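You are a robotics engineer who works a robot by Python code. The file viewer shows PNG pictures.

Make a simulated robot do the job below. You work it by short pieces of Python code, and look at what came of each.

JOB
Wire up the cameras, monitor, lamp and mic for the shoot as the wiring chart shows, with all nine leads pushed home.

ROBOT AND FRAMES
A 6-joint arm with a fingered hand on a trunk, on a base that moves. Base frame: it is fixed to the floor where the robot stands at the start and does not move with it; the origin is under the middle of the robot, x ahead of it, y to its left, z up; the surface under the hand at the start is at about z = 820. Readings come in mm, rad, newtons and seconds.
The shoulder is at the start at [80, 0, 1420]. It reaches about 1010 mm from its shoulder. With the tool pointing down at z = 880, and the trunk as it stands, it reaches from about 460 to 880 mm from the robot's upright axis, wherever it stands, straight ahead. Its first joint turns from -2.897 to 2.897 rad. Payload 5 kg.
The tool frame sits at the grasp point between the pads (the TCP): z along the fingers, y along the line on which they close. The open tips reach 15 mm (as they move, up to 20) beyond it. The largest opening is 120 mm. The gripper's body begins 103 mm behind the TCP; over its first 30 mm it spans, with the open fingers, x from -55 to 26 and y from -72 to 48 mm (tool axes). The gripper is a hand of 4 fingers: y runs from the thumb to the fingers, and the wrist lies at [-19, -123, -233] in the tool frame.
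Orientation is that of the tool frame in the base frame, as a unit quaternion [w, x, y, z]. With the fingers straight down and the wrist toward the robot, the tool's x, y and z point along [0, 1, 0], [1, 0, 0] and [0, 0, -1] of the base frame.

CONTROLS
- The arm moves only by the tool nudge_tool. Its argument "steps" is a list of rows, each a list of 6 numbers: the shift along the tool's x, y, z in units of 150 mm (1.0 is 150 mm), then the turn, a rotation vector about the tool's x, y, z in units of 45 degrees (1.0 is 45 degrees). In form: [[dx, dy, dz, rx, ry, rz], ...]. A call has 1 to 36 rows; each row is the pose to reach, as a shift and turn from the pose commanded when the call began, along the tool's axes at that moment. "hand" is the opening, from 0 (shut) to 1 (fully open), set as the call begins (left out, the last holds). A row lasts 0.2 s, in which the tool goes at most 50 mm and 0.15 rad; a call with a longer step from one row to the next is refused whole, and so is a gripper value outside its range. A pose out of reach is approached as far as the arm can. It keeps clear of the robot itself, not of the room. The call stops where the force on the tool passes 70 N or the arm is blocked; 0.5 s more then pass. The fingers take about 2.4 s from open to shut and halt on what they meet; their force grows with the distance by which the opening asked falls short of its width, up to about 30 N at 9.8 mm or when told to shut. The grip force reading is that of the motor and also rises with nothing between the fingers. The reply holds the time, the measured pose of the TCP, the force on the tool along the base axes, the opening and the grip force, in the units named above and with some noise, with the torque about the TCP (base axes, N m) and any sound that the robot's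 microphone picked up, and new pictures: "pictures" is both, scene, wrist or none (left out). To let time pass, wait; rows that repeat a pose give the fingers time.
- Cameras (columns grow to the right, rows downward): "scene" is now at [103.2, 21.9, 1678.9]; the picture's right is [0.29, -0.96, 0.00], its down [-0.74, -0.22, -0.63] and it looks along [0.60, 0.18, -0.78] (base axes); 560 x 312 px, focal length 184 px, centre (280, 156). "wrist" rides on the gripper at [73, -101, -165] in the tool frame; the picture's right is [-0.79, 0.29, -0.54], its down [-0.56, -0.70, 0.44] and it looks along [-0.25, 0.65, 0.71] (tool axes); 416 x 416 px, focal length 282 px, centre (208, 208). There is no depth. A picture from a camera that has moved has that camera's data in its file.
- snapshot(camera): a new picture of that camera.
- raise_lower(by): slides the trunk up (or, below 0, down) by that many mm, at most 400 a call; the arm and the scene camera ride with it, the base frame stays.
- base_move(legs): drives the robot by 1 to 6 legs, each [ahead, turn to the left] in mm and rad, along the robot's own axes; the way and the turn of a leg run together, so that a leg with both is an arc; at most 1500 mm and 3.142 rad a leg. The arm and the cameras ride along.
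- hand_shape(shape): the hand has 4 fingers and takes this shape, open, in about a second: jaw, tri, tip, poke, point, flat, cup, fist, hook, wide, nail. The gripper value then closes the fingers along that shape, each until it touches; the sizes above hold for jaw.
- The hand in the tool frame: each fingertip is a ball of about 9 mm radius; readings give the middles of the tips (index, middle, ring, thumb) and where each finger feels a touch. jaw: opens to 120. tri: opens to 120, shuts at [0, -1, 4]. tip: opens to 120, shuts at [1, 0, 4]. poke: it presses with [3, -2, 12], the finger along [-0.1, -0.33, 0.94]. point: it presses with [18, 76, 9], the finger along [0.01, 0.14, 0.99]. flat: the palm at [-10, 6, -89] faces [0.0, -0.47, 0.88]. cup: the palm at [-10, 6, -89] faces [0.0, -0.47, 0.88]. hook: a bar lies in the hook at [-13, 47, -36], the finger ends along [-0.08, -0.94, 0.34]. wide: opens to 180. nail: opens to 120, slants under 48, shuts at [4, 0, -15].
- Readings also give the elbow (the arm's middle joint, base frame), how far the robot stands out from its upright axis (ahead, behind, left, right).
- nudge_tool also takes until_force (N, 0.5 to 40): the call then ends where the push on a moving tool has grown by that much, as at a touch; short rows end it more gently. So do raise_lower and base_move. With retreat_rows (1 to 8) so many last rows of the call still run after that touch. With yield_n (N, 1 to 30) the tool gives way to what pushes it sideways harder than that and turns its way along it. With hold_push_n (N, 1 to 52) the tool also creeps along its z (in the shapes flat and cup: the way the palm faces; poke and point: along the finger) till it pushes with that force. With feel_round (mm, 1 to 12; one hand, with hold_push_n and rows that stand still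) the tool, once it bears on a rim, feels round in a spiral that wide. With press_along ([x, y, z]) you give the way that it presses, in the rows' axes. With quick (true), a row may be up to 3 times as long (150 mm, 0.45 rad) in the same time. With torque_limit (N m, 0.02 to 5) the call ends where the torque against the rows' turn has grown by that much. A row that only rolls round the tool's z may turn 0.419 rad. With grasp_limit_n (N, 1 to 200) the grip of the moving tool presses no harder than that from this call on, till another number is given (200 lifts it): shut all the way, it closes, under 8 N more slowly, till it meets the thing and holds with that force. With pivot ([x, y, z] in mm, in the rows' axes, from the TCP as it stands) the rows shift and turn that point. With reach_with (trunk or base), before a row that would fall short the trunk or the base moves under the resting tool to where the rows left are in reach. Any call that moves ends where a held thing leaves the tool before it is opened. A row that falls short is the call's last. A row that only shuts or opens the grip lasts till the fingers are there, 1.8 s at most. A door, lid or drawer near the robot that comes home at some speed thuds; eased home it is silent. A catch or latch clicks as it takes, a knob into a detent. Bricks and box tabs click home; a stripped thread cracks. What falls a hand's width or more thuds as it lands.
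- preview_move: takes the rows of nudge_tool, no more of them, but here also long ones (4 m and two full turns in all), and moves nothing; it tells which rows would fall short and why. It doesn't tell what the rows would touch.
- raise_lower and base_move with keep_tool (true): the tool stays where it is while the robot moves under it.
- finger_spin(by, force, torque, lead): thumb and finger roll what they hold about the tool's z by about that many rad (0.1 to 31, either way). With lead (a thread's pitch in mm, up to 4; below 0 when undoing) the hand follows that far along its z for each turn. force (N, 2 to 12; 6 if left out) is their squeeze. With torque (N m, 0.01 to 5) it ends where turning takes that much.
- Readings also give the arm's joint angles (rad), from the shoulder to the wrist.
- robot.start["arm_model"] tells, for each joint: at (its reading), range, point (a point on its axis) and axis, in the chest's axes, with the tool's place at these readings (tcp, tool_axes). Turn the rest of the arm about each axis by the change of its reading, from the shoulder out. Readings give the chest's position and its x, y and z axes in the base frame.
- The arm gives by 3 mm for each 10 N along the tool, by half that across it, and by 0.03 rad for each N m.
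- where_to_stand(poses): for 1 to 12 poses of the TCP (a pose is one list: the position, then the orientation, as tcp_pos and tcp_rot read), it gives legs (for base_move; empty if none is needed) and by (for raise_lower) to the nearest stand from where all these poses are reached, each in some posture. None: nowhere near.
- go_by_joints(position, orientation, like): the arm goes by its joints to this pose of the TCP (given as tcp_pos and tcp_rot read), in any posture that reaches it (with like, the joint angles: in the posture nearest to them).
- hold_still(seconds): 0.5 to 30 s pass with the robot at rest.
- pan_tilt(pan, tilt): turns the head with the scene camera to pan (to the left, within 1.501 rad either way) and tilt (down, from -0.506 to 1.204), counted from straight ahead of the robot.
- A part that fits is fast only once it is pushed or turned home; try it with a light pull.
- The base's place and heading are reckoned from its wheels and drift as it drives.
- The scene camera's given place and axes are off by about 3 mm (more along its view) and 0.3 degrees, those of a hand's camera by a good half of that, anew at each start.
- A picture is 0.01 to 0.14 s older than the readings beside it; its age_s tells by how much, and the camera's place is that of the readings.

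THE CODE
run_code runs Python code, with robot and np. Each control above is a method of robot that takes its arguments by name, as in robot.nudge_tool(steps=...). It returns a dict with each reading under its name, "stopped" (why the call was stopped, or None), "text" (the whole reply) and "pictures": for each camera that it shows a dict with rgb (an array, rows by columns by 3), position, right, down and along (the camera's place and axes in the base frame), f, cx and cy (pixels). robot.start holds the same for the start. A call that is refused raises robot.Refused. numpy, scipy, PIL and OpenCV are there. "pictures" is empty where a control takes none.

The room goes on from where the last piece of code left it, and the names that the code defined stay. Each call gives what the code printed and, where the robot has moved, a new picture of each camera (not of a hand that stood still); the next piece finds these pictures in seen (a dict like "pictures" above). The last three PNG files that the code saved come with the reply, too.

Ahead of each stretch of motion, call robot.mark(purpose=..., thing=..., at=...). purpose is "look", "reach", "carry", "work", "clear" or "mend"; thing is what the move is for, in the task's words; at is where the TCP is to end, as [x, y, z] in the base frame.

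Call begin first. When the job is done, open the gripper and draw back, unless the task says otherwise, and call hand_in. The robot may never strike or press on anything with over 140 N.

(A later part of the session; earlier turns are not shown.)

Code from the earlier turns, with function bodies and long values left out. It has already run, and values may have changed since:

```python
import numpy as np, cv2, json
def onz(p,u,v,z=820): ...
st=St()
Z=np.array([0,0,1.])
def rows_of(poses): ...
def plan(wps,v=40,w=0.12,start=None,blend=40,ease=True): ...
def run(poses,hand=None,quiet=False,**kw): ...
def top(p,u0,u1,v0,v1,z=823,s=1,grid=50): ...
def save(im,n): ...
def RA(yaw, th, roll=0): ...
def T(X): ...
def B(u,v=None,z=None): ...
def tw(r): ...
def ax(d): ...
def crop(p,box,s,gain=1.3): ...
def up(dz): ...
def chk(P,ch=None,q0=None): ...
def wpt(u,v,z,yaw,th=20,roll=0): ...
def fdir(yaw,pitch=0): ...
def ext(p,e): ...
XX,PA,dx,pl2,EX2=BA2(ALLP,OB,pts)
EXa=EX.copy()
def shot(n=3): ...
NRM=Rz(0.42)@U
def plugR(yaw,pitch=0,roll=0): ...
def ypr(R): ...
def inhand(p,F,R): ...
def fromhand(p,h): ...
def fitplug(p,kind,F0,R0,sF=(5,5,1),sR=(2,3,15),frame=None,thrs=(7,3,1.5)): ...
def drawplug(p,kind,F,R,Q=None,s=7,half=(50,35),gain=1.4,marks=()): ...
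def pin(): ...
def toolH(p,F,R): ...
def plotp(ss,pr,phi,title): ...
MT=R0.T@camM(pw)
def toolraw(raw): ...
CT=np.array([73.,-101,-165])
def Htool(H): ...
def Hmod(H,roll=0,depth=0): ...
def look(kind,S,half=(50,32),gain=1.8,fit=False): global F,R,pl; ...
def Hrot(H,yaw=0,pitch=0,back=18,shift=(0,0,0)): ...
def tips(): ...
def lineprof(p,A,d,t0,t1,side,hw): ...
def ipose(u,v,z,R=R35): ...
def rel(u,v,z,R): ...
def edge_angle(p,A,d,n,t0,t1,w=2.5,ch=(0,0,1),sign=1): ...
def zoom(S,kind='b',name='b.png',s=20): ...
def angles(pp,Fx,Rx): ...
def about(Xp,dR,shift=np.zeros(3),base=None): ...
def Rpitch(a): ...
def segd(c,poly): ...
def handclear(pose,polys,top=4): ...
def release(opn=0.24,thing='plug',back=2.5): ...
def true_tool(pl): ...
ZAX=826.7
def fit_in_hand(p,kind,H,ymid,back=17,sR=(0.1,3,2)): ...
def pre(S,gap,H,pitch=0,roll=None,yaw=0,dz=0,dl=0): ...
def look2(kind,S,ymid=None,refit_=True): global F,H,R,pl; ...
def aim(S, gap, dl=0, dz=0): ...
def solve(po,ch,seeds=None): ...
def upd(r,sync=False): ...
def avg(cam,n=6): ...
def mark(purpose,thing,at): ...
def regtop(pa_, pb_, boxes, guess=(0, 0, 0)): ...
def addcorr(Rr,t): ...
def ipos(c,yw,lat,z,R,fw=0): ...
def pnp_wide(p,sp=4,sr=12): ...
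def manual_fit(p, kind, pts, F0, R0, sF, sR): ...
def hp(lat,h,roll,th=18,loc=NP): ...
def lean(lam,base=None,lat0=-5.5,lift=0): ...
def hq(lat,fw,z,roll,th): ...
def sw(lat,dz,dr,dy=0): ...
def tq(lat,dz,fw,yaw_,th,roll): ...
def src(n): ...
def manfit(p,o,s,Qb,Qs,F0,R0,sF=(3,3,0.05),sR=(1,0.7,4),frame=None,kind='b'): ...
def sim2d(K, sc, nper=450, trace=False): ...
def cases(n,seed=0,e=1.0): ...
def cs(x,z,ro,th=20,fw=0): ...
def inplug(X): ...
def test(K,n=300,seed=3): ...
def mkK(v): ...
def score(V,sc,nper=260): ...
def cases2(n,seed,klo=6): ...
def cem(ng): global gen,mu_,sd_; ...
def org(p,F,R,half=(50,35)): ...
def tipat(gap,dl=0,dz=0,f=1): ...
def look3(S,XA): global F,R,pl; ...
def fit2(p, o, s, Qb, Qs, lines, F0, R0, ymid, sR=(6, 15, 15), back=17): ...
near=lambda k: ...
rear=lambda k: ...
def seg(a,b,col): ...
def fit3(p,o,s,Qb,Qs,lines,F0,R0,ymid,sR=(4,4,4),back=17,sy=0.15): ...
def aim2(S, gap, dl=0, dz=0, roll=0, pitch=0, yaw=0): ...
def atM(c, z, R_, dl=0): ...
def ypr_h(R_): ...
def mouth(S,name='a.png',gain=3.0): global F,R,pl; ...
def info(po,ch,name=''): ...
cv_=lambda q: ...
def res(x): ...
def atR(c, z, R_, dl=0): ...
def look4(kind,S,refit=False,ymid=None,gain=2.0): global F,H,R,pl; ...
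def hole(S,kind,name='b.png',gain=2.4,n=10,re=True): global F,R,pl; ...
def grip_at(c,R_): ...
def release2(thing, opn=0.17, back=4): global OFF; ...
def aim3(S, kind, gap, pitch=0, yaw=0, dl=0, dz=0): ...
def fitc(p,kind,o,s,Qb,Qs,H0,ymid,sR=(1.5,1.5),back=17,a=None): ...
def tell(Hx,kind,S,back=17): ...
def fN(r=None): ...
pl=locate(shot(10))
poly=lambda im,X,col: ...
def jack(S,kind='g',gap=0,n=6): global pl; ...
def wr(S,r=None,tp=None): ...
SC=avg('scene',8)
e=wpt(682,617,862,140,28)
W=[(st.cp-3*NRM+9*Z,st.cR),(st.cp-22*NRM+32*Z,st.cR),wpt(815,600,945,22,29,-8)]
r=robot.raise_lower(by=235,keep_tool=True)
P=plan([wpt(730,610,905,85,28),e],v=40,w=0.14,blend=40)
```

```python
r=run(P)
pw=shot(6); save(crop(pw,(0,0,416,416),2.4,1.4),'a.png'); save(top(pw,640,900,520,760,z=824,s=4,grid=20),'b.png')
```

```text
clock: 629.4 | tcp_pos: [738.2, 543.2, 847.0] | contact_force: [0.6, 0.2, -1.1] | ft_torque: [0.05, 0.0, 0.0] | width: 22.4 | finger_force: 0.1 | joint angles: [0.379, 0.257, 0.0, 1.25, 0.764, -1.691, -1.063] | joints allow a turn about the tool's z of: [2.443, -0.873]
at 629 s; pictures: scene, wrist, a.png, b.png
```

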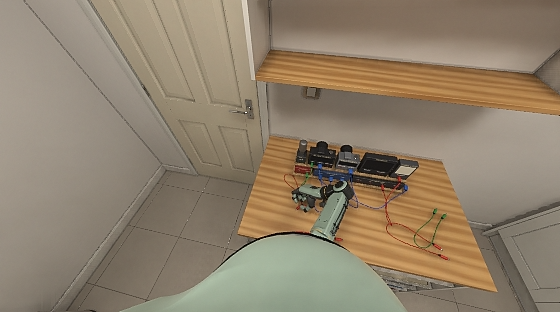

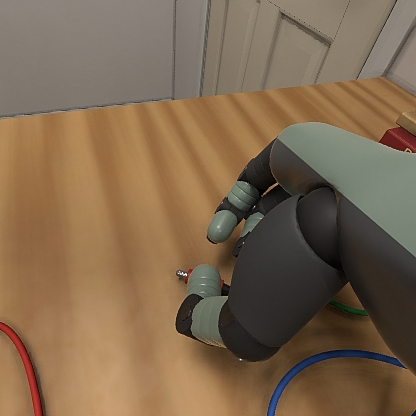

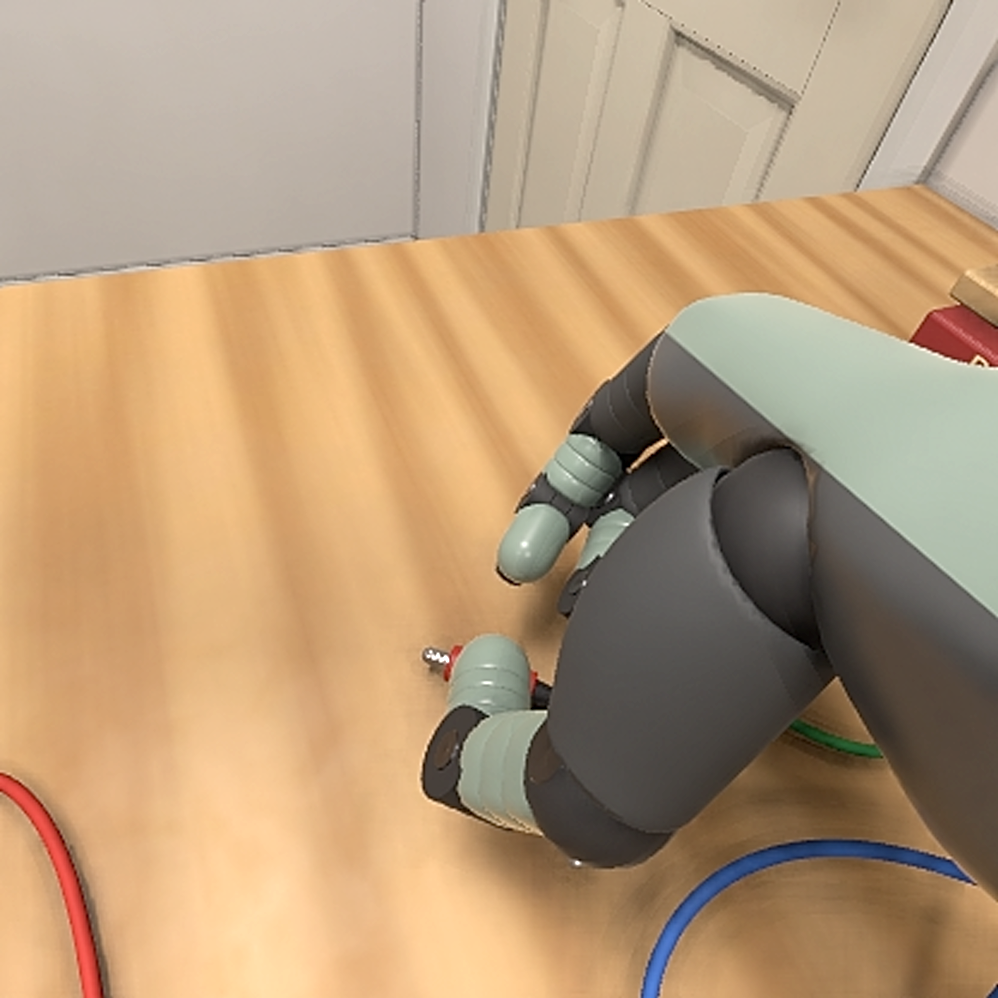

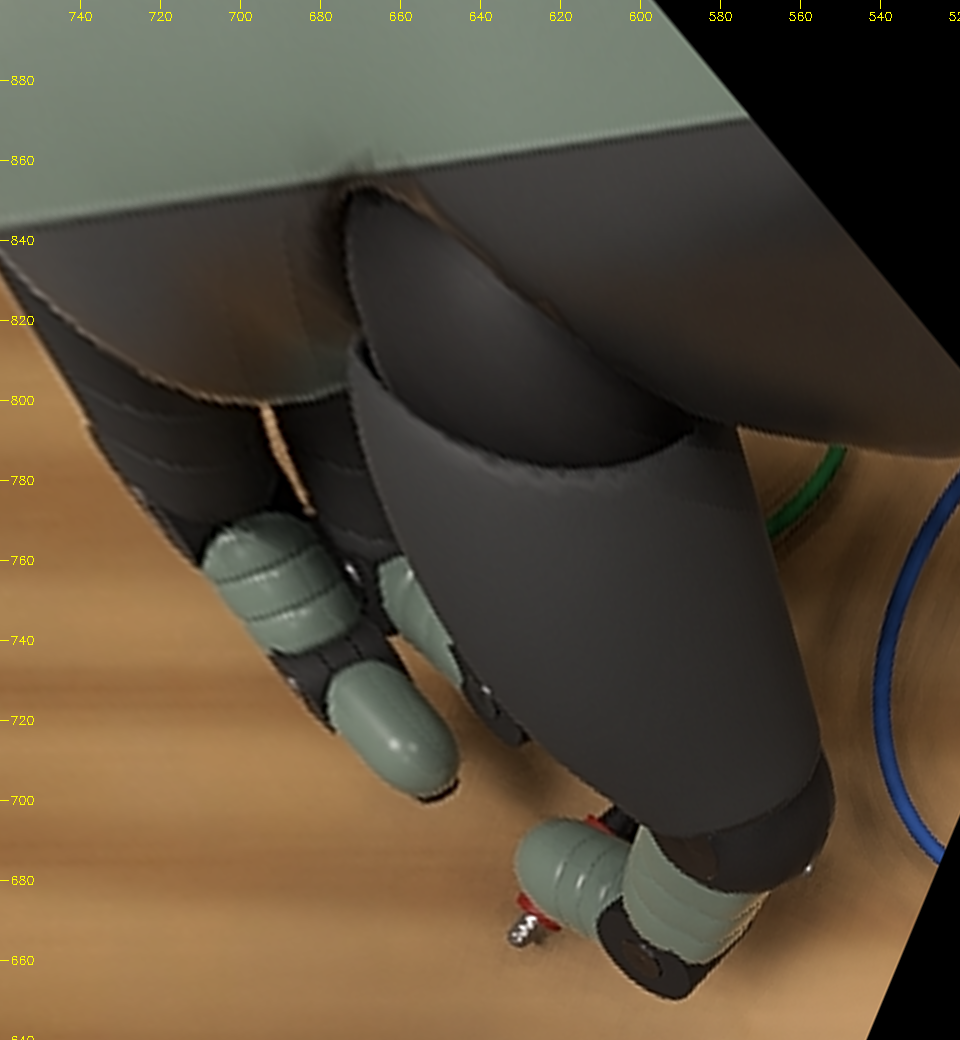

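```python
F0=B(672.5,624,ZAX); R0=plugR(143)
F,R,Q,e_=fitplug(pw,'r',F0,R0,sF=(4,4,0.05),sR=(0.1,0.5,8),frame=np.eye(3),thrs=(4,2,1.2)); print(T(F),ypr(R),e_,len(Q))
save(drawplug(pw,'r',F,R,Q,half=(45,30),gain=1.4,s=14),'a.png'); print(org(pw,F,R,(45,30)))
print(T(onz(pw,240,359.5,ZAX)))
```

```text
[670.43 624.03 826.7 ] [139.08  -0.17  -0.01] 0.45061537398153534 53
[150 249]
[681.73 557.71 826.7 ]
at 629 s; pictures: a.png
```

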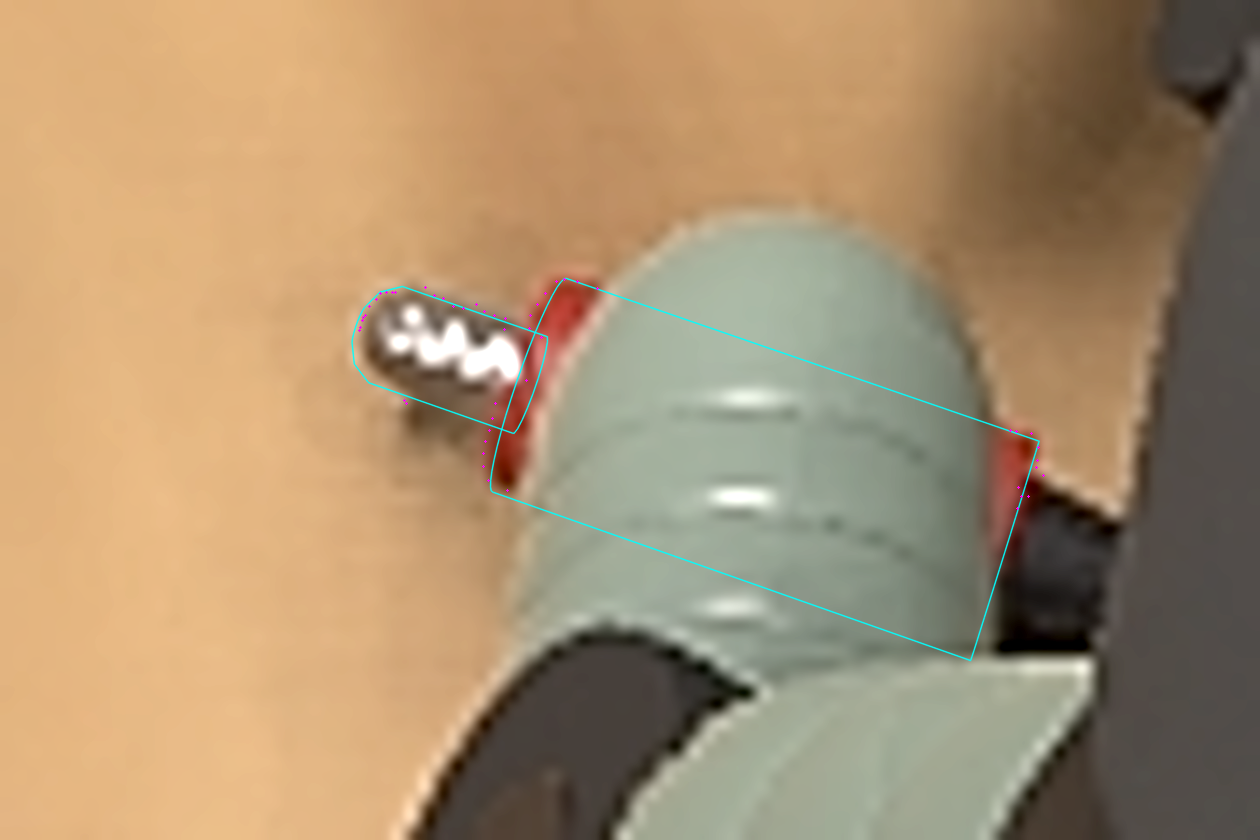

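```python
OFF=np.zeros(3)
yaw=139.6; Rg=RA(yaw,27); c=F-16.8*fdir(yaw); Ft,Rt0=F.copy(),R.copy()
P=plan([atR(c,841,Rg)],v=14,ease=False)
r=run(P,quiet=True); print(pin(),T(c))
r=run([atR(c,836,Rg),atR(c,832,Rg),atR(c,829.5,Rg)],until_force=3); print('down',pin().round(1),tw(r))
pw=shot(6); F,R,Q,e_=fitplug(pw,'r',Ft,Rt0,sF=(4,4,0.05),sR=(0.1,0.5,8),frame=np.eye(3),thrs=(5,3,1.5)); print(T(F),ypr(R),e_,len(Q))
save(drawplug(pw,'r',F,R,Q,half=(55,40),gain=1.4,s=9),'a.png'); H=inhand(pw,F,R); t=Htool(H); print(t[0]-16.8*t[1][:,0],t[1][:,0])
```

```text
[683.44 615.28 841.55] [683.23 613.14 826.7 ]
clock: 631.3 | tcp_pos: [738.2, 540.0, 814.6] | contact_force: [0.1, 0.0, 1.6] | ft_torque: [0.02, -0.02, 0.02] | width: 22.4 | finger_force: 0.0 | touch: [-, -, -, [-3.2, -23.2, -6.8]] | joint angles: [0.382, 0.271, 0.0, 1.136, 0.754, -1.604, -1.14] | joints allow a turn about the tool's z of: [3.142, -0.524]
down [684.6 614.9 830.5] [None, None, None, [670.9, 596.1, 819.2]]
[671.48 625.7  826.7 ] [139.37  -0.3   -0.  ] 0.4575862251046412 114
[  1.19   0.33 -11.7 ] [0.89 0.   0.45]
at 632 s; pictures: scene, wrist, a.png
```

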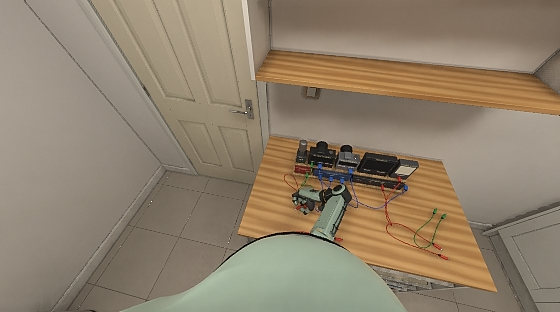

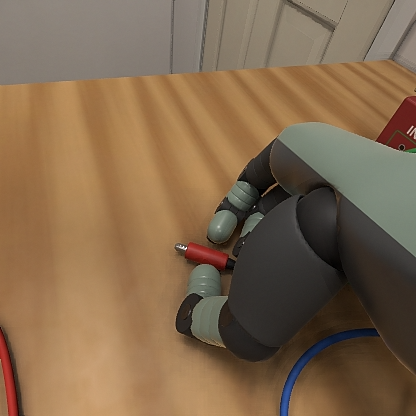

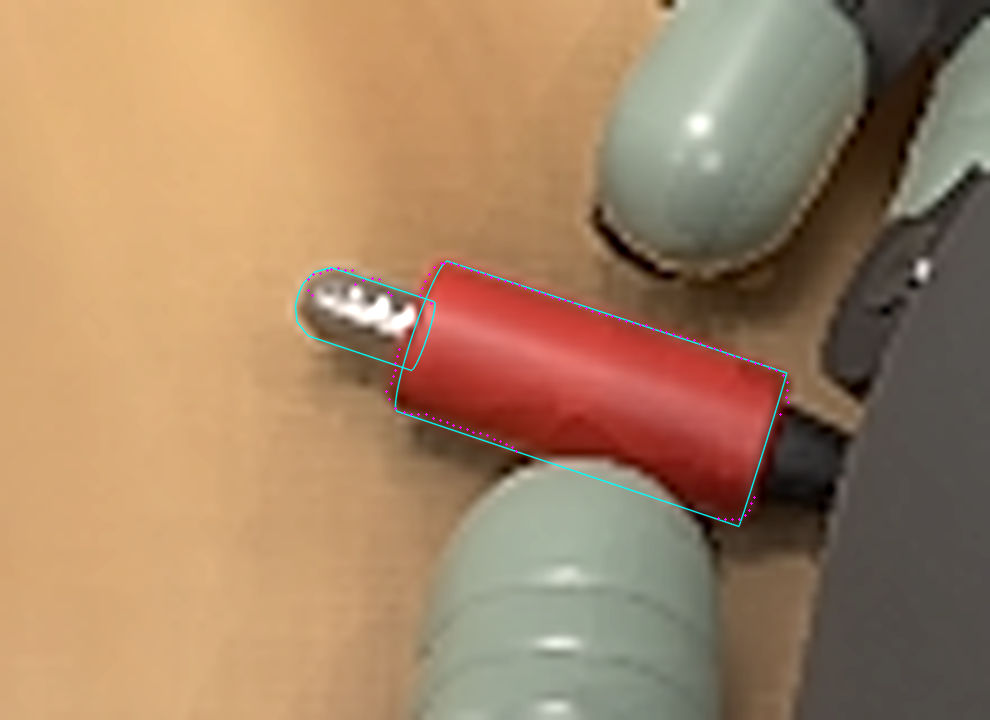

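```python
b0=st.cp+1.0*st.cR[:,1]
r=run([(b0,st.cR)]*4,hand=0,grasp_limit_n=5,hold_push_n=3,press_along=ax(-Z)); print(tw(r))
mark('carry','red lead plug to GREY CAMERA POWER',pre(XX['greyP'],27,H,roll=-13)[0])
r=run([(st.cp+z*Z,st.cR) for z in (3,9,17,27,38)],hand=0,grasp_limit_n=9); print(r['fingertips'],pin().round(1))
pw=shot(6); tch=[t for t in r['touch'] if t is not None]; ym=np.mean([t[1] for t in tch])+0.7; print(ym)
H,Q=fit_in_hand(pw,'r',H,ym); F,R=fromhand(pw,H); print(ypr(R))
save(drawplug(pw,'r',F,R,Q,half=(55,40),gain=1.4,s=9),'a.png'); SC=avg('scene',6); save(top(SC,560,1000,400,850,s=2.2),'c.png')
```

```text
clock: 632.9 | tcp_pos: [739.8, 540.5, 814.0] | contact_force: [-0.4, 0.4, 2.2] | mean force: [-0.38, -0.13, 1.55] | ft_torque: [0.01, -0.02, -0.01] | width: 6.1 | finger_force: 5.0 | touch: [[4.1, 3.6, -13.4], -, -, [1.2, -8.8, -11.8]] | joint angles: [0.38, 0.271, 0.0, 1.136, 0.754, -1.6, -1.138] | joints allow a turn about the tool's z of: [3.142, -0.698]
[[687.1, 619.4, 827.8], None, None, [680.5, 608.8, 825.1]]
clock: 634.4 | tcp_pos: [738.7, 540.6, 851.3] | contact_force: [-0.1, -0.6, -1.4] | ft_torque: [-0.02, 0.0, -0.04] | width: 2.9 | finger_force: 8.6 | touch: [[3.7, 2.5, -11.0], -, -, [3.6, -8.4, -11.7]] | joint angles: [0.38, 0.243, 0.0, 1.288, 0.759, -1.691, -1.054] | joints allow a turn about the tool's z of: [2.443, -0.873]
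[[6.4, 9.2, -13.8], [-9.8, -2.0, -69.0], [-33.1, -5.3, -78.1], [2.8, -14.6, -17.1]] [685.  615.6 867.2]
-2.25
depth by fingers -1.0
in tool [  1.2  -2.2 -13.1] [0.84 0.01 0.54] rms 0.41 88
[138.85  -5.97   0.05]
at 634 s; pictures: scene, wrist, a.png, c.png
```

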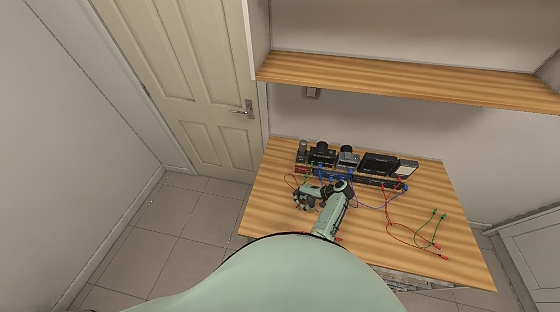

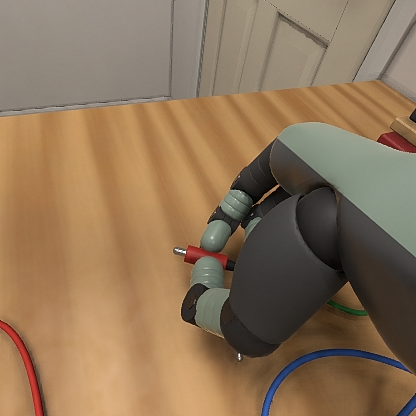

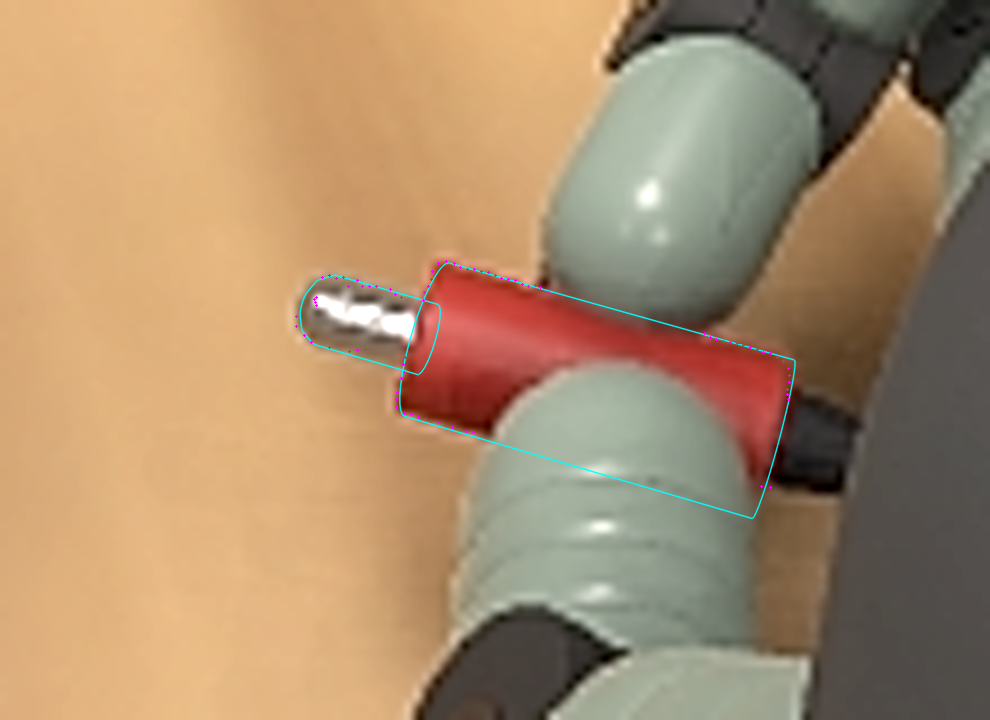

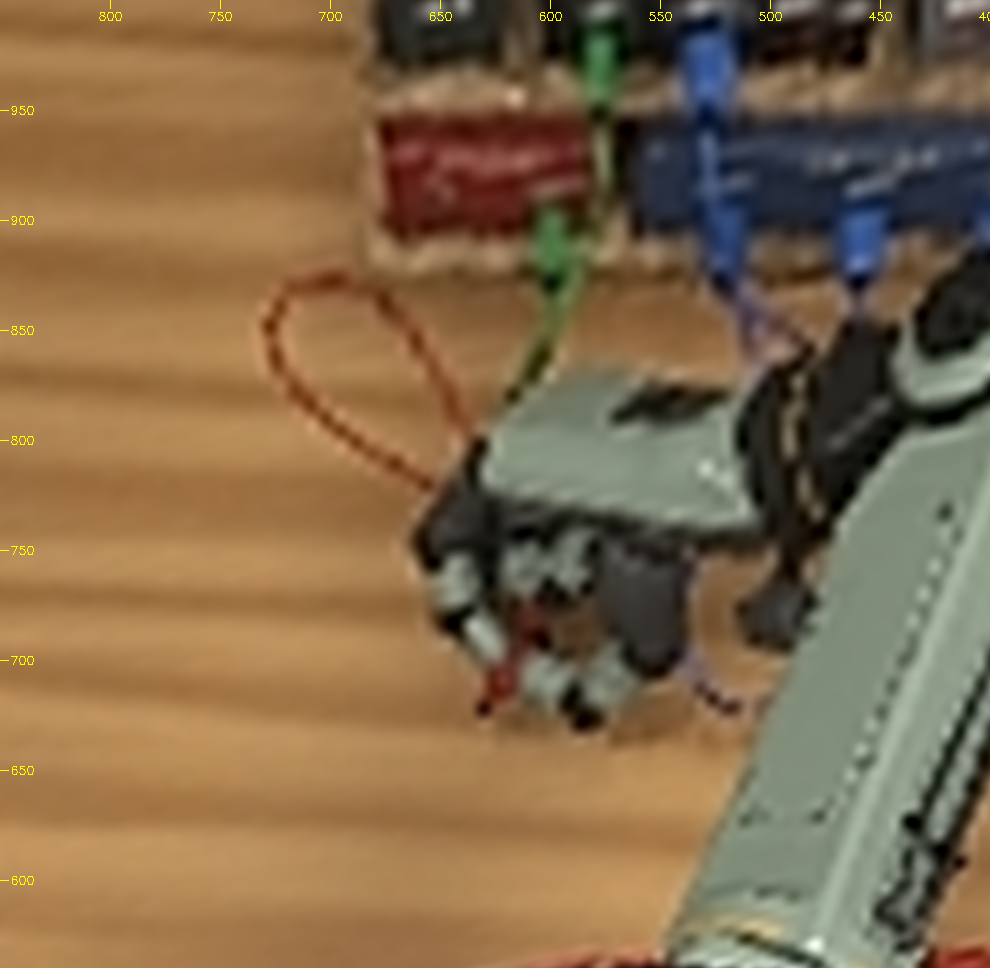

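```python
def ppoly(name,kind):
    s=T(XX[name]); 
    if kind=='b': return {name:([s+[0,4,0],s+[-28,4,0],s+[-40,0,0],s+[-28,-4,0],s+[0,-4,0]],6)}
    return {name:([s,s+[-27,0,0]],6),name+'b':([s+[-27,0,0],s+[-40,0,0]],4)}
def hc(name,roll,pol,yaw=0,th=30,n=3):
    Rh=RA(yaw,th,roll); out=[]
    for g in (17,27,40):
        out+=handclear((XX[name]-g*NRM-Rh@np.array([1.2,-2.2,-13.1]),Rh),pol,6)
    b={}
    for d,a,k in out: b[(a,k)]=min(d,b.get((a,k),99))
    return sorted((d,a,k) for (a,k),d in b.items())[:n]
for roll in (-15,-10,-5,0): print('greyP',roll,hc('greyP',roll,ppoly('greyV','b')),hc('greyP',roll,{**ppoly('greyV','b'),**ppoly('blackP','r')}))
for roll in (0,5,10,15,20): print('blackP',roll,hc('blackP',roll,ppoly('blackV','b')),hc('blackP',roll,{**ppoly('blackV','b'),**ppoly('greyP','r')}))
pol={**ppoly('greyV','b'),**ppoly('OUT','b'),'gcord':([(868,373,923),(830,360,905),(790,335,860),(750,315,825)],2.5)}
for roll in (0,8,15,22): print('5V',roll,hc('5V',roll,pol),hc('5V',roll,{**pol,**ppoly('9V','r')}))
pol={**ppoly('12V','r')}
for roll in (-10,-5,0,5): print('9V',roll,hc('9V',roll,pol),hc('9V',roll,{**pol,**ppoly('5V','r')}))
```

```text
greyP -15 [(5, 'thk', 'shelfb'), (8, 'thk', 'black'), (9, 'dip', 'greyV')] [(5, 'thk', 'shelfb'), (5, 'thmid', 'blackP'), (6, 'thmid', 'blackPb')]
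greyP -10 [(5, 'dip', 'greyV'), (8, 'thk', 'black'), (8, 'thk', 'shelfb')] [(5, 'dip', 'greyV'), (7, 'thk', 'blackP'), (8, 'thk', 'black')]
greyP -5 [(1, 'dip', 'greyV'), (9, 'thk', 'black'), (9, 'thk', 'grey')] [(1, 'dip', 'greyV'), (9, 'thk', 'black'), (9, 'thk', 'blackP')]
greyP 0 [(-3, 'dip', 'greyV'), (9, 'thk', 'black'), (9, 'thk', 'grey')] [(-3, 'dip', 'greyV'), (9, 'thk', 'black'), (9, 'thk', 'grey')]
blackP 0 [(-6, 'thk', 'blackV'), (7, 'thk', 'black'), (10, 'dip', 'grey')] [(-6, 'thk', 'blackV'), (7, 'thk', 'black'), (10, 'dip', 'grey')]
blackP 5 [(-2, 'thk', 'blackV'), (7, 'thk', 'black'), (10, 'dip', 'grey')] [(-2, 'thk', 'blackV'), (7, 'thk', 'black'), (10, 'dip', 'grey')]
blackP 10 [(1, 'thk', 'blackV'), (7, 'thk', 'black'), (10, 'dip', 'grey')] [(1, 'thk', 'blackV'), (7, 'pip', 'greyP'), (7, 'thk', 'black')]
blackP 15 [(5, 'thk', 'blackV'), (7, 'dip', 'shelfb'), (7, 'thk', 'black')] [(1, 'pip', 'greyP'), (3, 'pip', 'greyPb'), (5, 'thk', 'blackV')]
blackP 20 [(4, 'dip', 'shelfb'), (7, 'thk', 'black'), (8, 'thk', 'blackV')] [(-4, 'pip', 'greyP'), (-3, 'pip', 'greyPb'), (4, 'dip', 'shelfb')]
5V 0 [(-15, 'thmid', 'gcord'), (-14, 'thumbb', 'gcord'), (8, 'thk', 'low')] [(-15, 'thmid', 'gcord'), (-14, 'thumbb', 'gcord'), (8, 'thk', 'low')]
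5V 8 [(-16, 'thmid', 'gcord'), (-5, 'thumbb', 'gcord'), (8, 'thk', 'low')] [(-16, 'thmid', 'gcord'), (-5, 'thumbb', 'gcord'), (5, 'dip', '9V')]
5V 15 [(-9, 'thmid', 'gcord'), (4, 'thumbb', 'gcord'), (8, 'thk', 'low')] [(-9, 'thmid', 'gcord'), (0, 'pip', '9V'), (2, 'pip', '9Vb')]
5V 22 [(-1, 'thmid', 'gcord'), (7, 'dip', 'board'), (8, 'thk', 'gcord')] [(-7, 'pip', '9V'), (-6, 'pip', '9Vb'), (-1, 'thmid', 'gcord')]
9V -10 [(8, 'thk', 'low'), (9, 'dip', 'low'), (13, 'thk', 'board')] [(2, 'thk', '5V'), (4, 'thk', '5Vb'), (8, 'thk', 'low')]
9V -5 [(8, 'thk', 'low'), (9, 'dip', 'low'), (12, 'dip', '12V')] [(4, 'thk', '5V'), (6, 'thk', '5Vb'), (8, 'thk', 'low')]
9V 0 [(8, 'thk', 'low'), (9, 'dip', '12V'), (9, 'dip', 'low')] [(6, 'thk', '5V'), (8, 'thk', '5Vb'), (8, 'thk', 'low')]
9V 5 [(6, 'dip', '12V'), (8, 'dip', '12Vb'), (8, 'thk', 'low')] [(6, 'dip', '12V'), (8, 'dip', '12Vb'), (8, 'thk', 'low')]
at 634 s; pictures: none, as the robot has not moved
```

```python
mark('carry','red lead plug to BLACK CAMERA POWER',pre(XX['blackP'],27,H,roll=14)[0])
P=plan([wpt(676,608,895,100,28),wpt(682,578,908,32,29)],v=30,w=0.13,blend=15); chk(P)
r=run(P)
pw=shot(8); save(crop(pw,(0,0,416,416),2.6,1.4),'a.png'); save(top(pw,660,900,520,760,z=824,s=4,grid=20),'b.png')
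```

```text
n 16 worst 0.0 qend [0.03, -0.31, 0.0, 1.98, -0.36, -0.95, 1.26] maxstep 0.26
clear [('ring', 'table', 44, 0), ('thk', 'table', 47, 0), ('ringp', 'table', 47, 0), ('dip', 'table', 50, 0)]
clock: 637.2 | tcp_pos: [735.6, 515.9, 886.8] | contact_force: [0.5, 0.2, 0.9] | ft_torque: [0.01, 0.02, -0.01] | width: 2.9 | finger_force: 8.5 | touch: [[4.4, 2.6, -10.8], -, -, [3.8, -8.2, -11.6]] | joint angles: [0.291, -0.281, 0.0, 1.951, 0.283, -0.923, 0.333] | out of reach, approached as far as the arm can: row 12 (row 12: the arm would meet the robot's body; short by 2.0 mm and 0.052 rad) | joints allow a turn about the tool's z of: [1.745, -2.443]
at 637 s; pictures: scene, wrist, a.png, b.png
```

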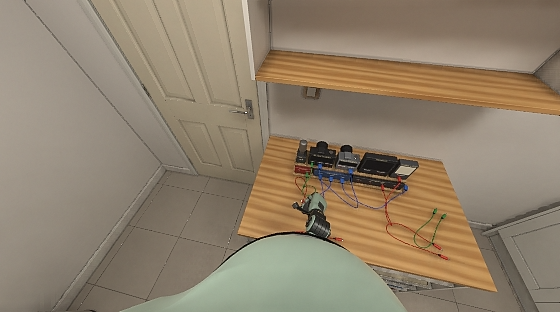

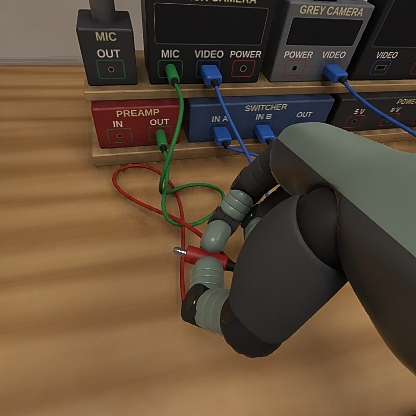

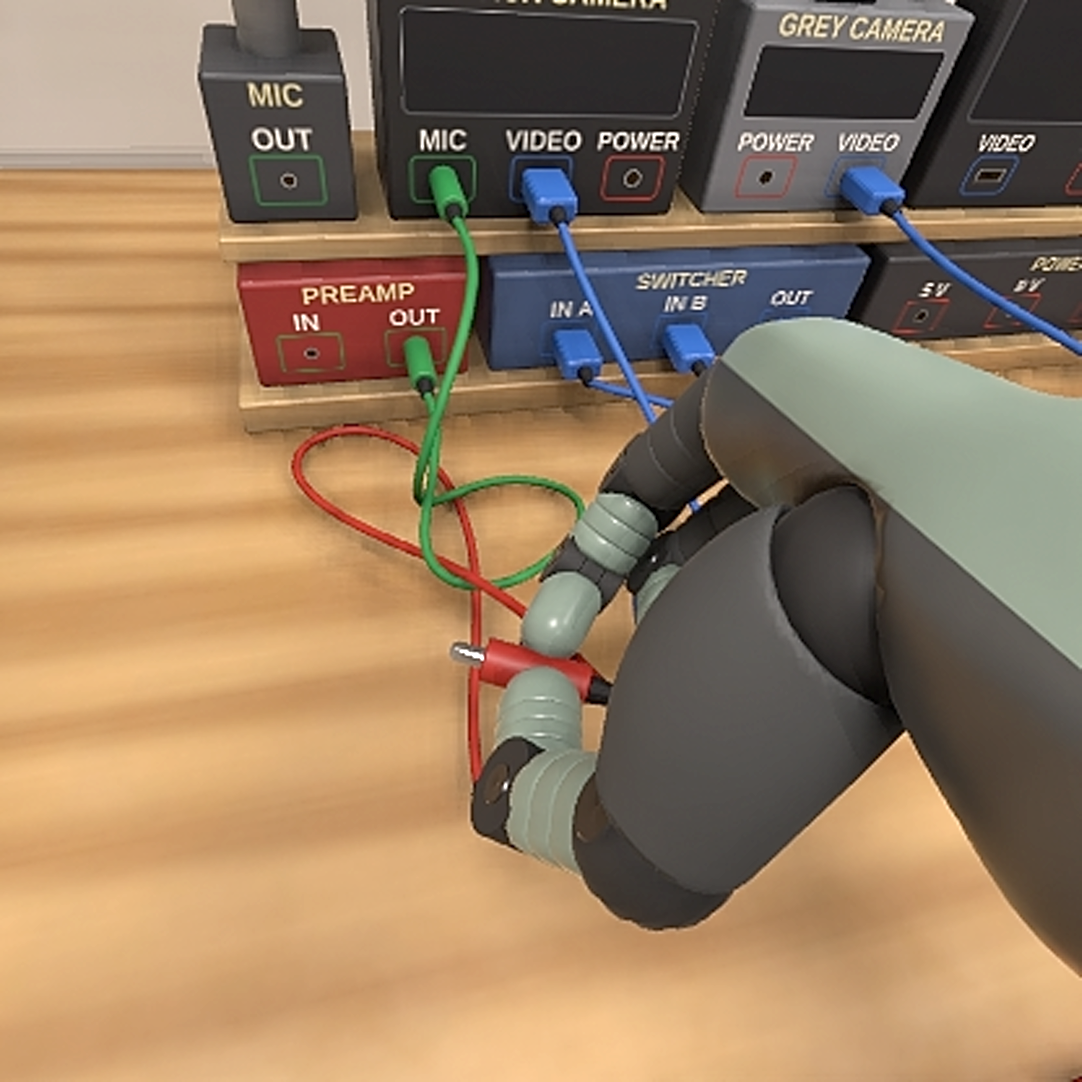

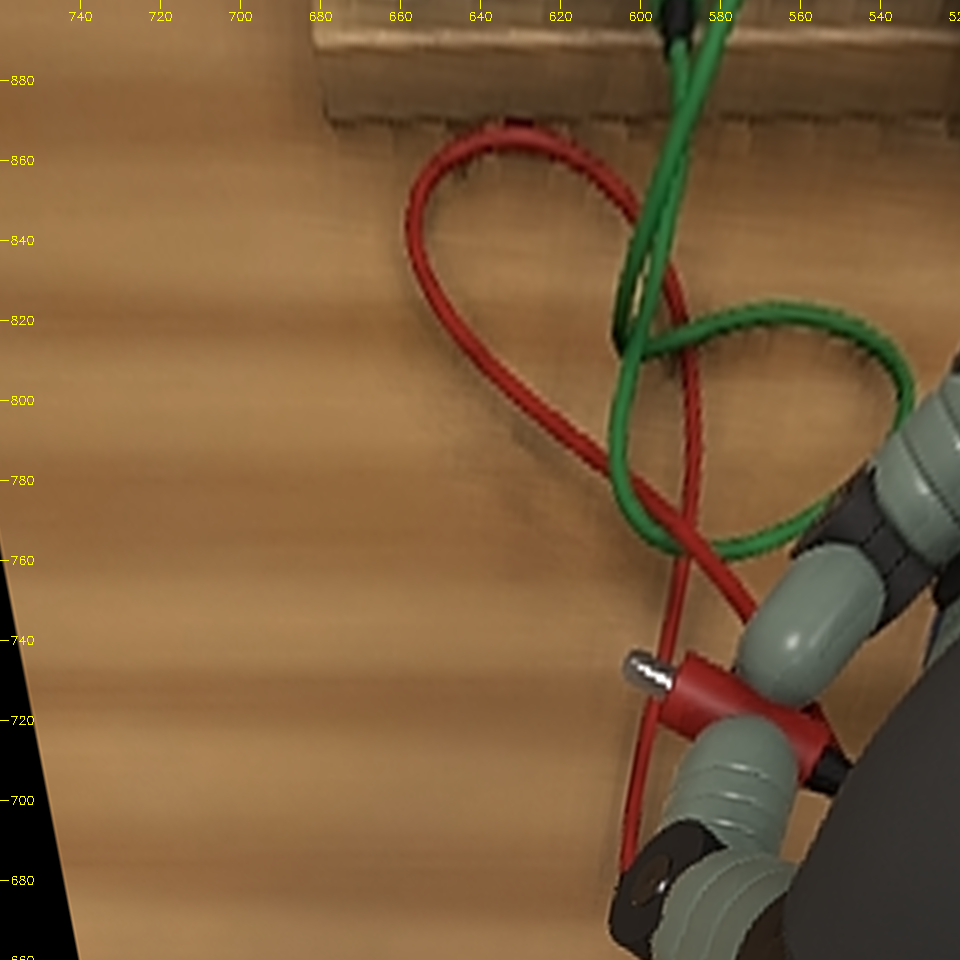

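```python
upd(st.r,True); print(pin(),ypr_h(st.cR))
S=XX['blackP']; polys={**ppoly('blackV','b'),'bVcord':([(868,536,923),(830,530,900),(790,515,850),(740,490,825)],2.5)}
e=pre(S,27,H,roll=14)
P=plan([wpt(745,555,932,45,30,2),wpt(805,500,942,8,31,10),e],v=32,w=0.12,blend=25); qs=chk(P)
print([handclear(p,polys,1) for p in P[-7:]])
pv=robot.preview_move(steps=rows_of(P)); print(pv['text'][:400])
```

```text
[679.17 589.44 902.54] 59.248377822237124
n 11 worst 0.0 qend [0.13, 0.24, 0.0, 1.5, -0.39, -1.22, 1.72] maxstep 0.17
clear [('dip', 'low', 23, 10), ('dip', 'shelfb', 30, 10), ('thk', 'black', 36, 10), ('dip', 'grey', 37, 10)]
[[(57, 'dip', 'bVcord')], [(60, 'dip', 'bVcord')], [(65, 'dip', 'bVcord')], [(59, 'thk', 'bVcord')], [(39, 'thk', 'bVcord')], [(13, 'thk', 'blackV')], [(7, 'thk', 'blackV')]]
every row is in reach
fingertips at the last pose, as now bent (base frame): [[908.0, 383.0, 925.0], [864.0, 388.0, 964.0], [841.0, 394.0, 960.0], [906.0, 406.0, 932.0]]
at 637 s; pictures: scene, wrist
```

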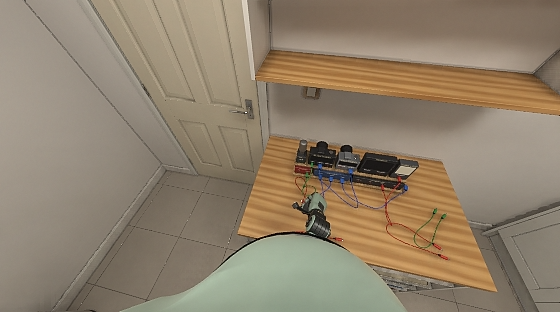

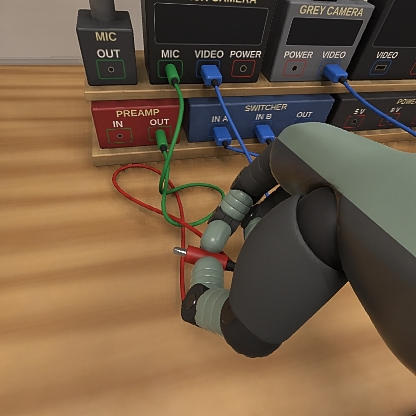

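```python
r=run(P); print(r['fingertips'])
ym=np.mean([t[1] for t in r['touch'] if t is not None])+0.7
look4('r',S,refit=True,ymid=ym); o=hole(S,'r',re=False)
```

```text
clock: 640.0 | tcp_pos: [912.1, 393.3, 912.1] | contact_force: [0.2, 0.6, -0.5] | ft_torque: [0.03, -0.01, 0.01] | width: 3.0 | finger_force: 9.1 | touch: [[3.8, 2.4, -10.9], -, -, [4.6, -8.0, -10.7]] | joint angles: [0.131, 0.236, 0.0, 1.508, -0.377, -1.213, 1.71] | joints allow a turn about the tool's z of: [1.745, -1.047]
[[6.4, 9.2, -13.8], [-9.8, -2.0, -69.0], [-33.1, -5.3, -78.1], [2.8, -14.6, -17.1]]
pnp n 20 med err 0.22 x [-0.32  0.38  1.15 -4.98  1.2  -0.88]
depth by fingers 7.2
in tool [ 3.1 -2.1 -4.4] [0.86 0.16 0.49] rms 0.69 28
plug [884.7 489.2 919.1] [-8.17  0.51 14.14] tip to go: along 13.0 left 3.8 up 5.1
[-8.17  0.51 14.14] tip to go: along 13.0 left 3.8 up 5.1
at 640 s; pictures: scene, wrist, a.png, b.png
```

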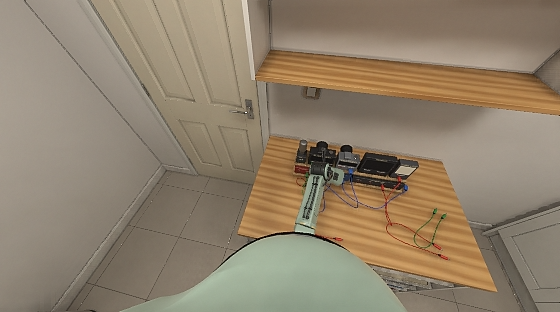

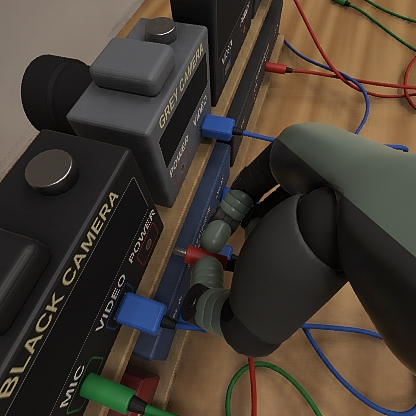

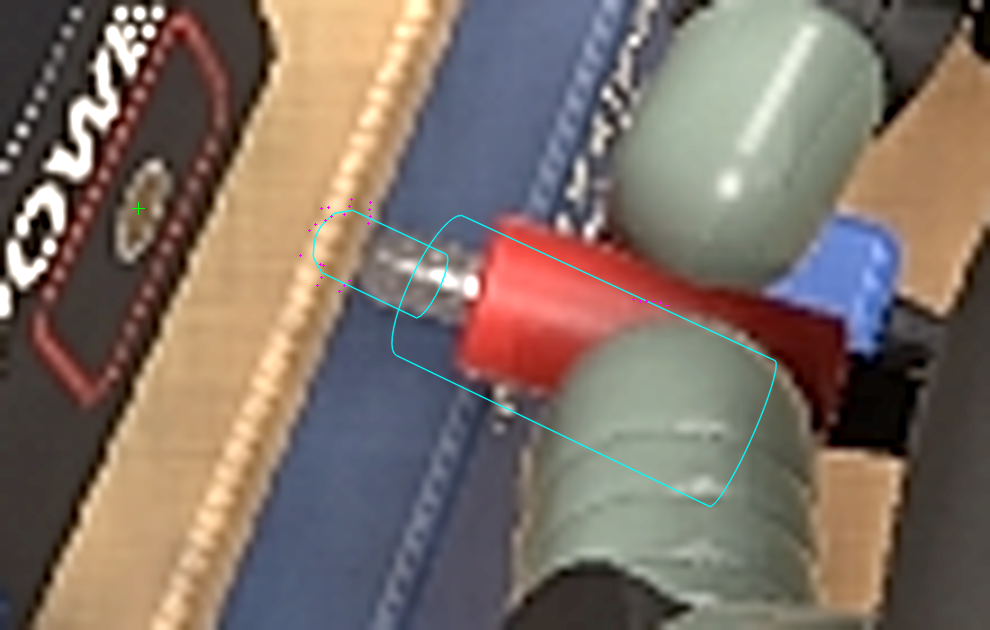

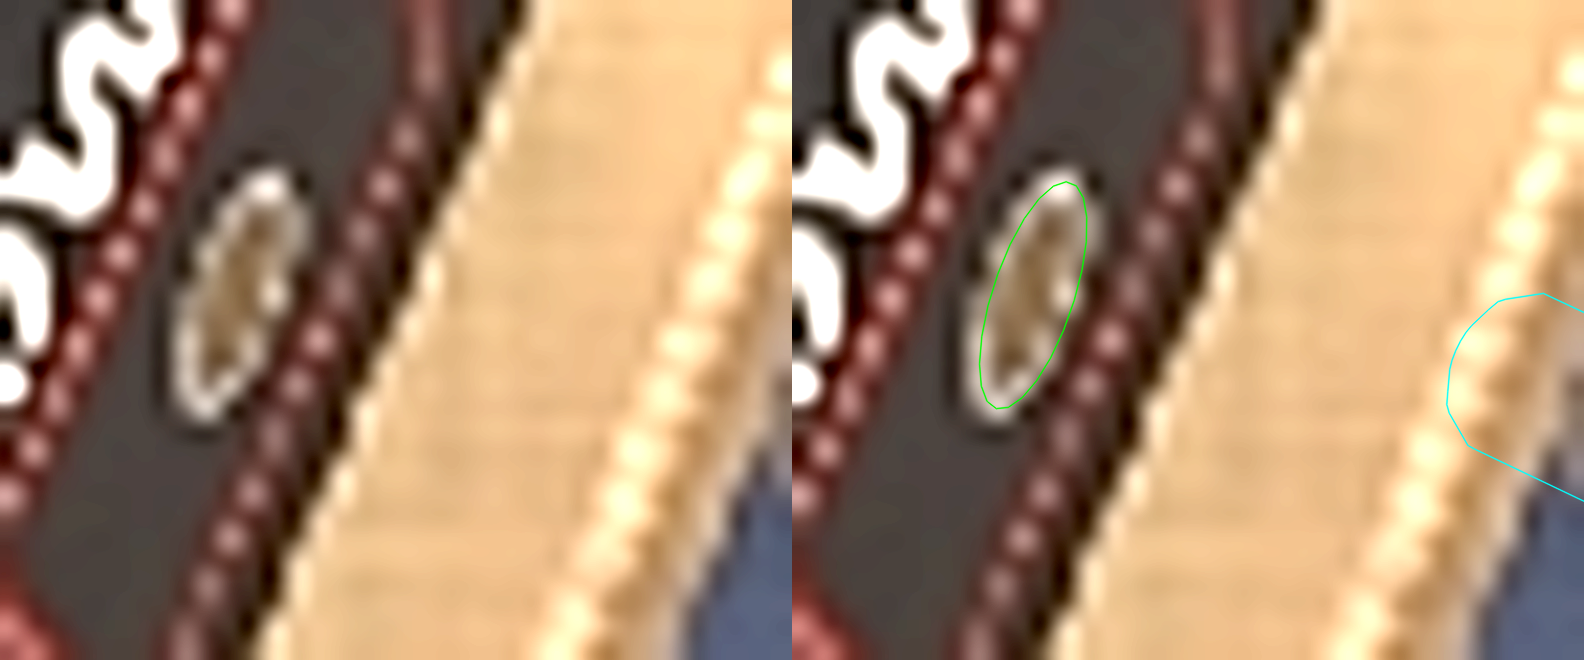

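```python
def Hfrom(c,d,back=17):
    raw=ext(ext(dict(position=CT.copy(),right=MT[:,0],down=MT[:,1],along=MT[:,2]),EXa),EX2)
    d=np.array(d,float); d/=np.linalg.norm(d); l=np.array([0,-1.,0]); l-=d*(l@d); l/=np.linalg.norm(l)
    return inhand(raw,np.array(c)+back*d,np.array([d,l,np.cross(d,l)]).T)
H=Hfrom([1.2,-2.2,-13.1],[0.84,0.01,0.54]); H0=H
F,R=fromhand(pl,H); tell(H,'r',S)
save(drawplug(pl,'r',F,R,None,marks=[S],half=(42,26),gain=2.0,s=16),'a.png'); print(org(pl,F,R,(42,26)))
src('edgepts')
```

```text
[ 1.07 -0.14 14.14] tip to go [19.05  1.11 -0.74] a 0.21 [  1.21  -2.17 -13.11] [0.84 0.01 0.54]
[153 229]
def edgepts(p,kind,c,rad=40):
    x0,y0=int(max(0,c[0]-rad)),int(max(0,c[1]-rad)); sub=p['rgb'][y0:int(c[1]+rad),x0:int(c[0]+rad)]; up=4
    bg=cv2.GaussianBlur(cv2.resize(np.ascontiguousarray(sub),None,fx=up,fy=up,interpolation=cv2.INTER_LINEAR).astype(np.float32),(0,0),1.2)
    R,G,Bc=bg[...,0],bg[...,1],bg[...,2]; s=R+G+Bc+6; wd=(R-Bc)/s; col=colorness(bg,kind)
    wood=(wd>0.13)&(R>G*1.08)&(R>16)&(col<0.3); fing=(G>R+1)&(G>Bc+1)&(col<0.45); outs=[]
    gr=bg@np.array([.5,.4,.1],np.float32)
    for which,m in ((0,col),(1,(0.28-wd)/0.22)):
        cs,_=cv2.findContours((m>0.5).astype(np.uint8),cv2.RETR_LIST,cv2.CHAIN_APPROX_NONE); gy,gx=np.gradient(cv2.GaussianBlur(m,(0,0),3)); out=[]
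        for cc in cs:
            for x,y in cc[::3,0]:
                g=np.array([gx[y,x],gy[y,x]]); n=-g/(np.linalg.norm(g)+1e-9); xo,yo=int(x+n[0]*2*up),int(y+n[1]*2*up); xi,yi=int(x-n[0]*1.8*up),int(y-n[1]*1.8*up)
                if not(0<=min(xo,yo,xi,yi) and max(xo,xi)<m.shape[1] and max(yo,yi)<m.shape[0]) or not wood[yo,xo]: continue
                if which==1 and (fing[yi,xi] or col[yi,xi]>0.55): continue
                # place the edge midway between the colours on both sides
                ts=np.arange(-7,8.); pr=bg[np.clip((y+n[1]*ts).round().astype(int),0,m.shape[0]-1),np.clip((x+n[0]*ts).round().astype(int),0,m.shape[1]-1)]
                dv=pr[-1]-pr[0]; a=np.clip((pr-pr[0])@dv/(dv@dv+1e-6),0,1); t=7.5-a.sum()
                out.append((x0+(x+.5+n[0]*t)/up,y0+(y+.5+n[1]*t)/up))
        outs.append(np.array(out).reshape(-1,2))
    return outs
at 640 s; pictures: a.png
```

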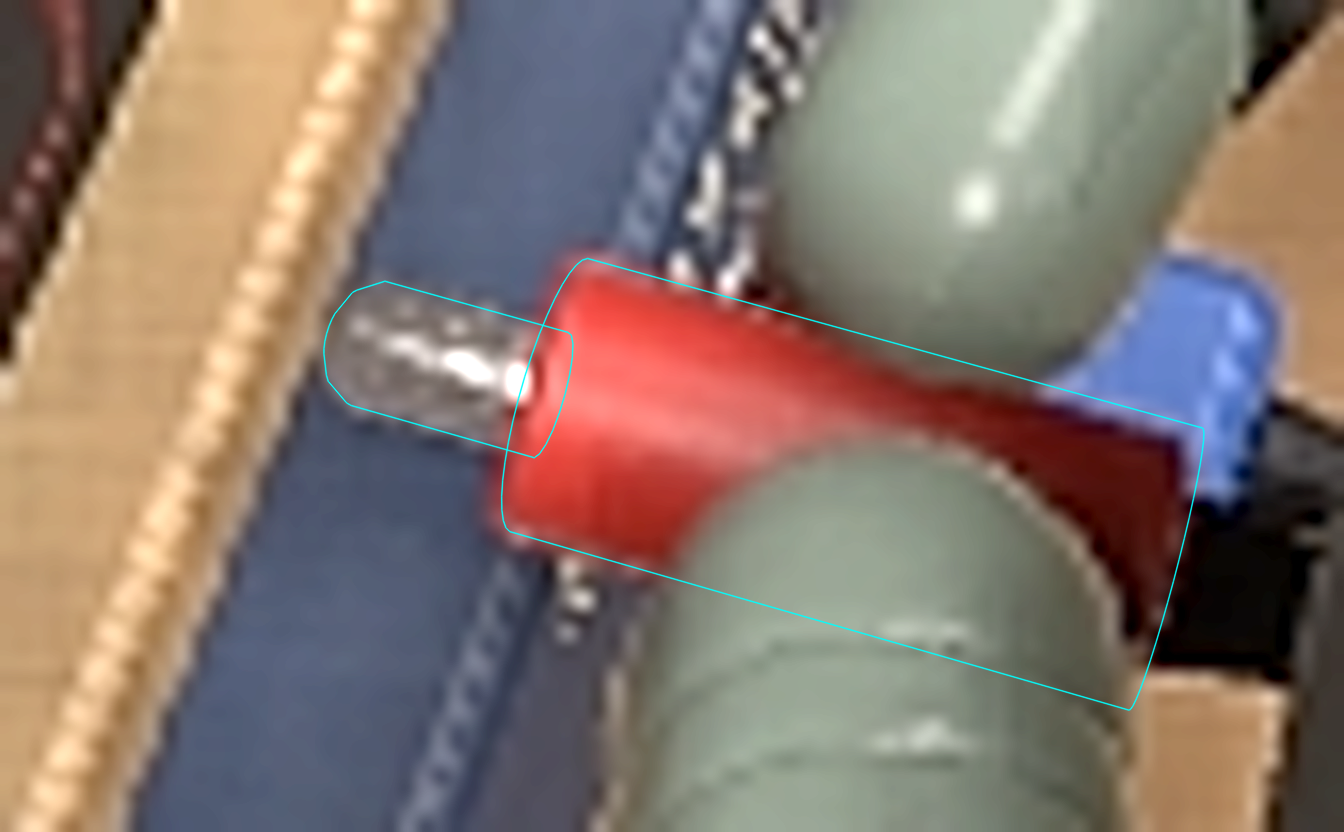

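```python
o=np.array([153,229])
Qb=[(575,256),(640,276),(780,316),(1060,402),(1150,426),(1185,455),(1178,510),(492,520),(560,550),(650,578),(545,290),(492,460)]
Qs=[(380,290),(450,305),(510,322),(330,350),(350,410),(420,435),(470,450)]
H=fitc(pl,'r',o,16,Qb,Qs,H0,-2.15); tell(H,'r',S); F,R=fromhand(pl,H)
e=aim3(S,'r',4); print(handclear(e,polys,3))
P=plan([e],v=7,w=0.06,ease=False); r=run(P)
o=hole(S,'r')
```

```text
res [ 0.4  0.2  0.2 -0.2 -0.1 -0.2  0.  -0.1 -0.2 -0.1  0.2  0.  -0.3  0.
  0.1 -1.   0.   0.3  0.3] x [ 0.62 -0.03 -0.91  0.31 -0.53  0.02 -0.02]
[ 0.64 -0.57 14.14] tip to go [18.43  1.16  0.24] a 0.222 [  1.3   -2.11 -12.11] [0.84 0.02 0.55]
[(4, 'thk', 'blackV'), (9, 'thk', 'bVcord'), (16, 'dip', 'low')]
clock: 640.9 | tcp_pos: [925.5, 395.0, 912.7] | contact_force: [0.1, 0.7, -1.2] | ft_torque: [-0.02, 0.04, -0.02] | width: 3.0 | finger_force: 9.2 | touch: [[4.5, 3.2, -9.3], -, -, [3.9, -7.8, -10.2]] | joint angles: [0.119, 0.269, 0.0, 1.459, -0.387, -1.199, 1.74] | joints allow a turn about the tool's z of: [1.745, -1.047]
pnp n 14 med err 0.33 x [-0.32 -0.33  0.02 -5.84  3.77  0.77]
[ 0.08 -0.33 14.26] tip to go: along 4.1 left -1.2 up 0.8
at 641 s; pictures: scene, wrist, b.png
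```

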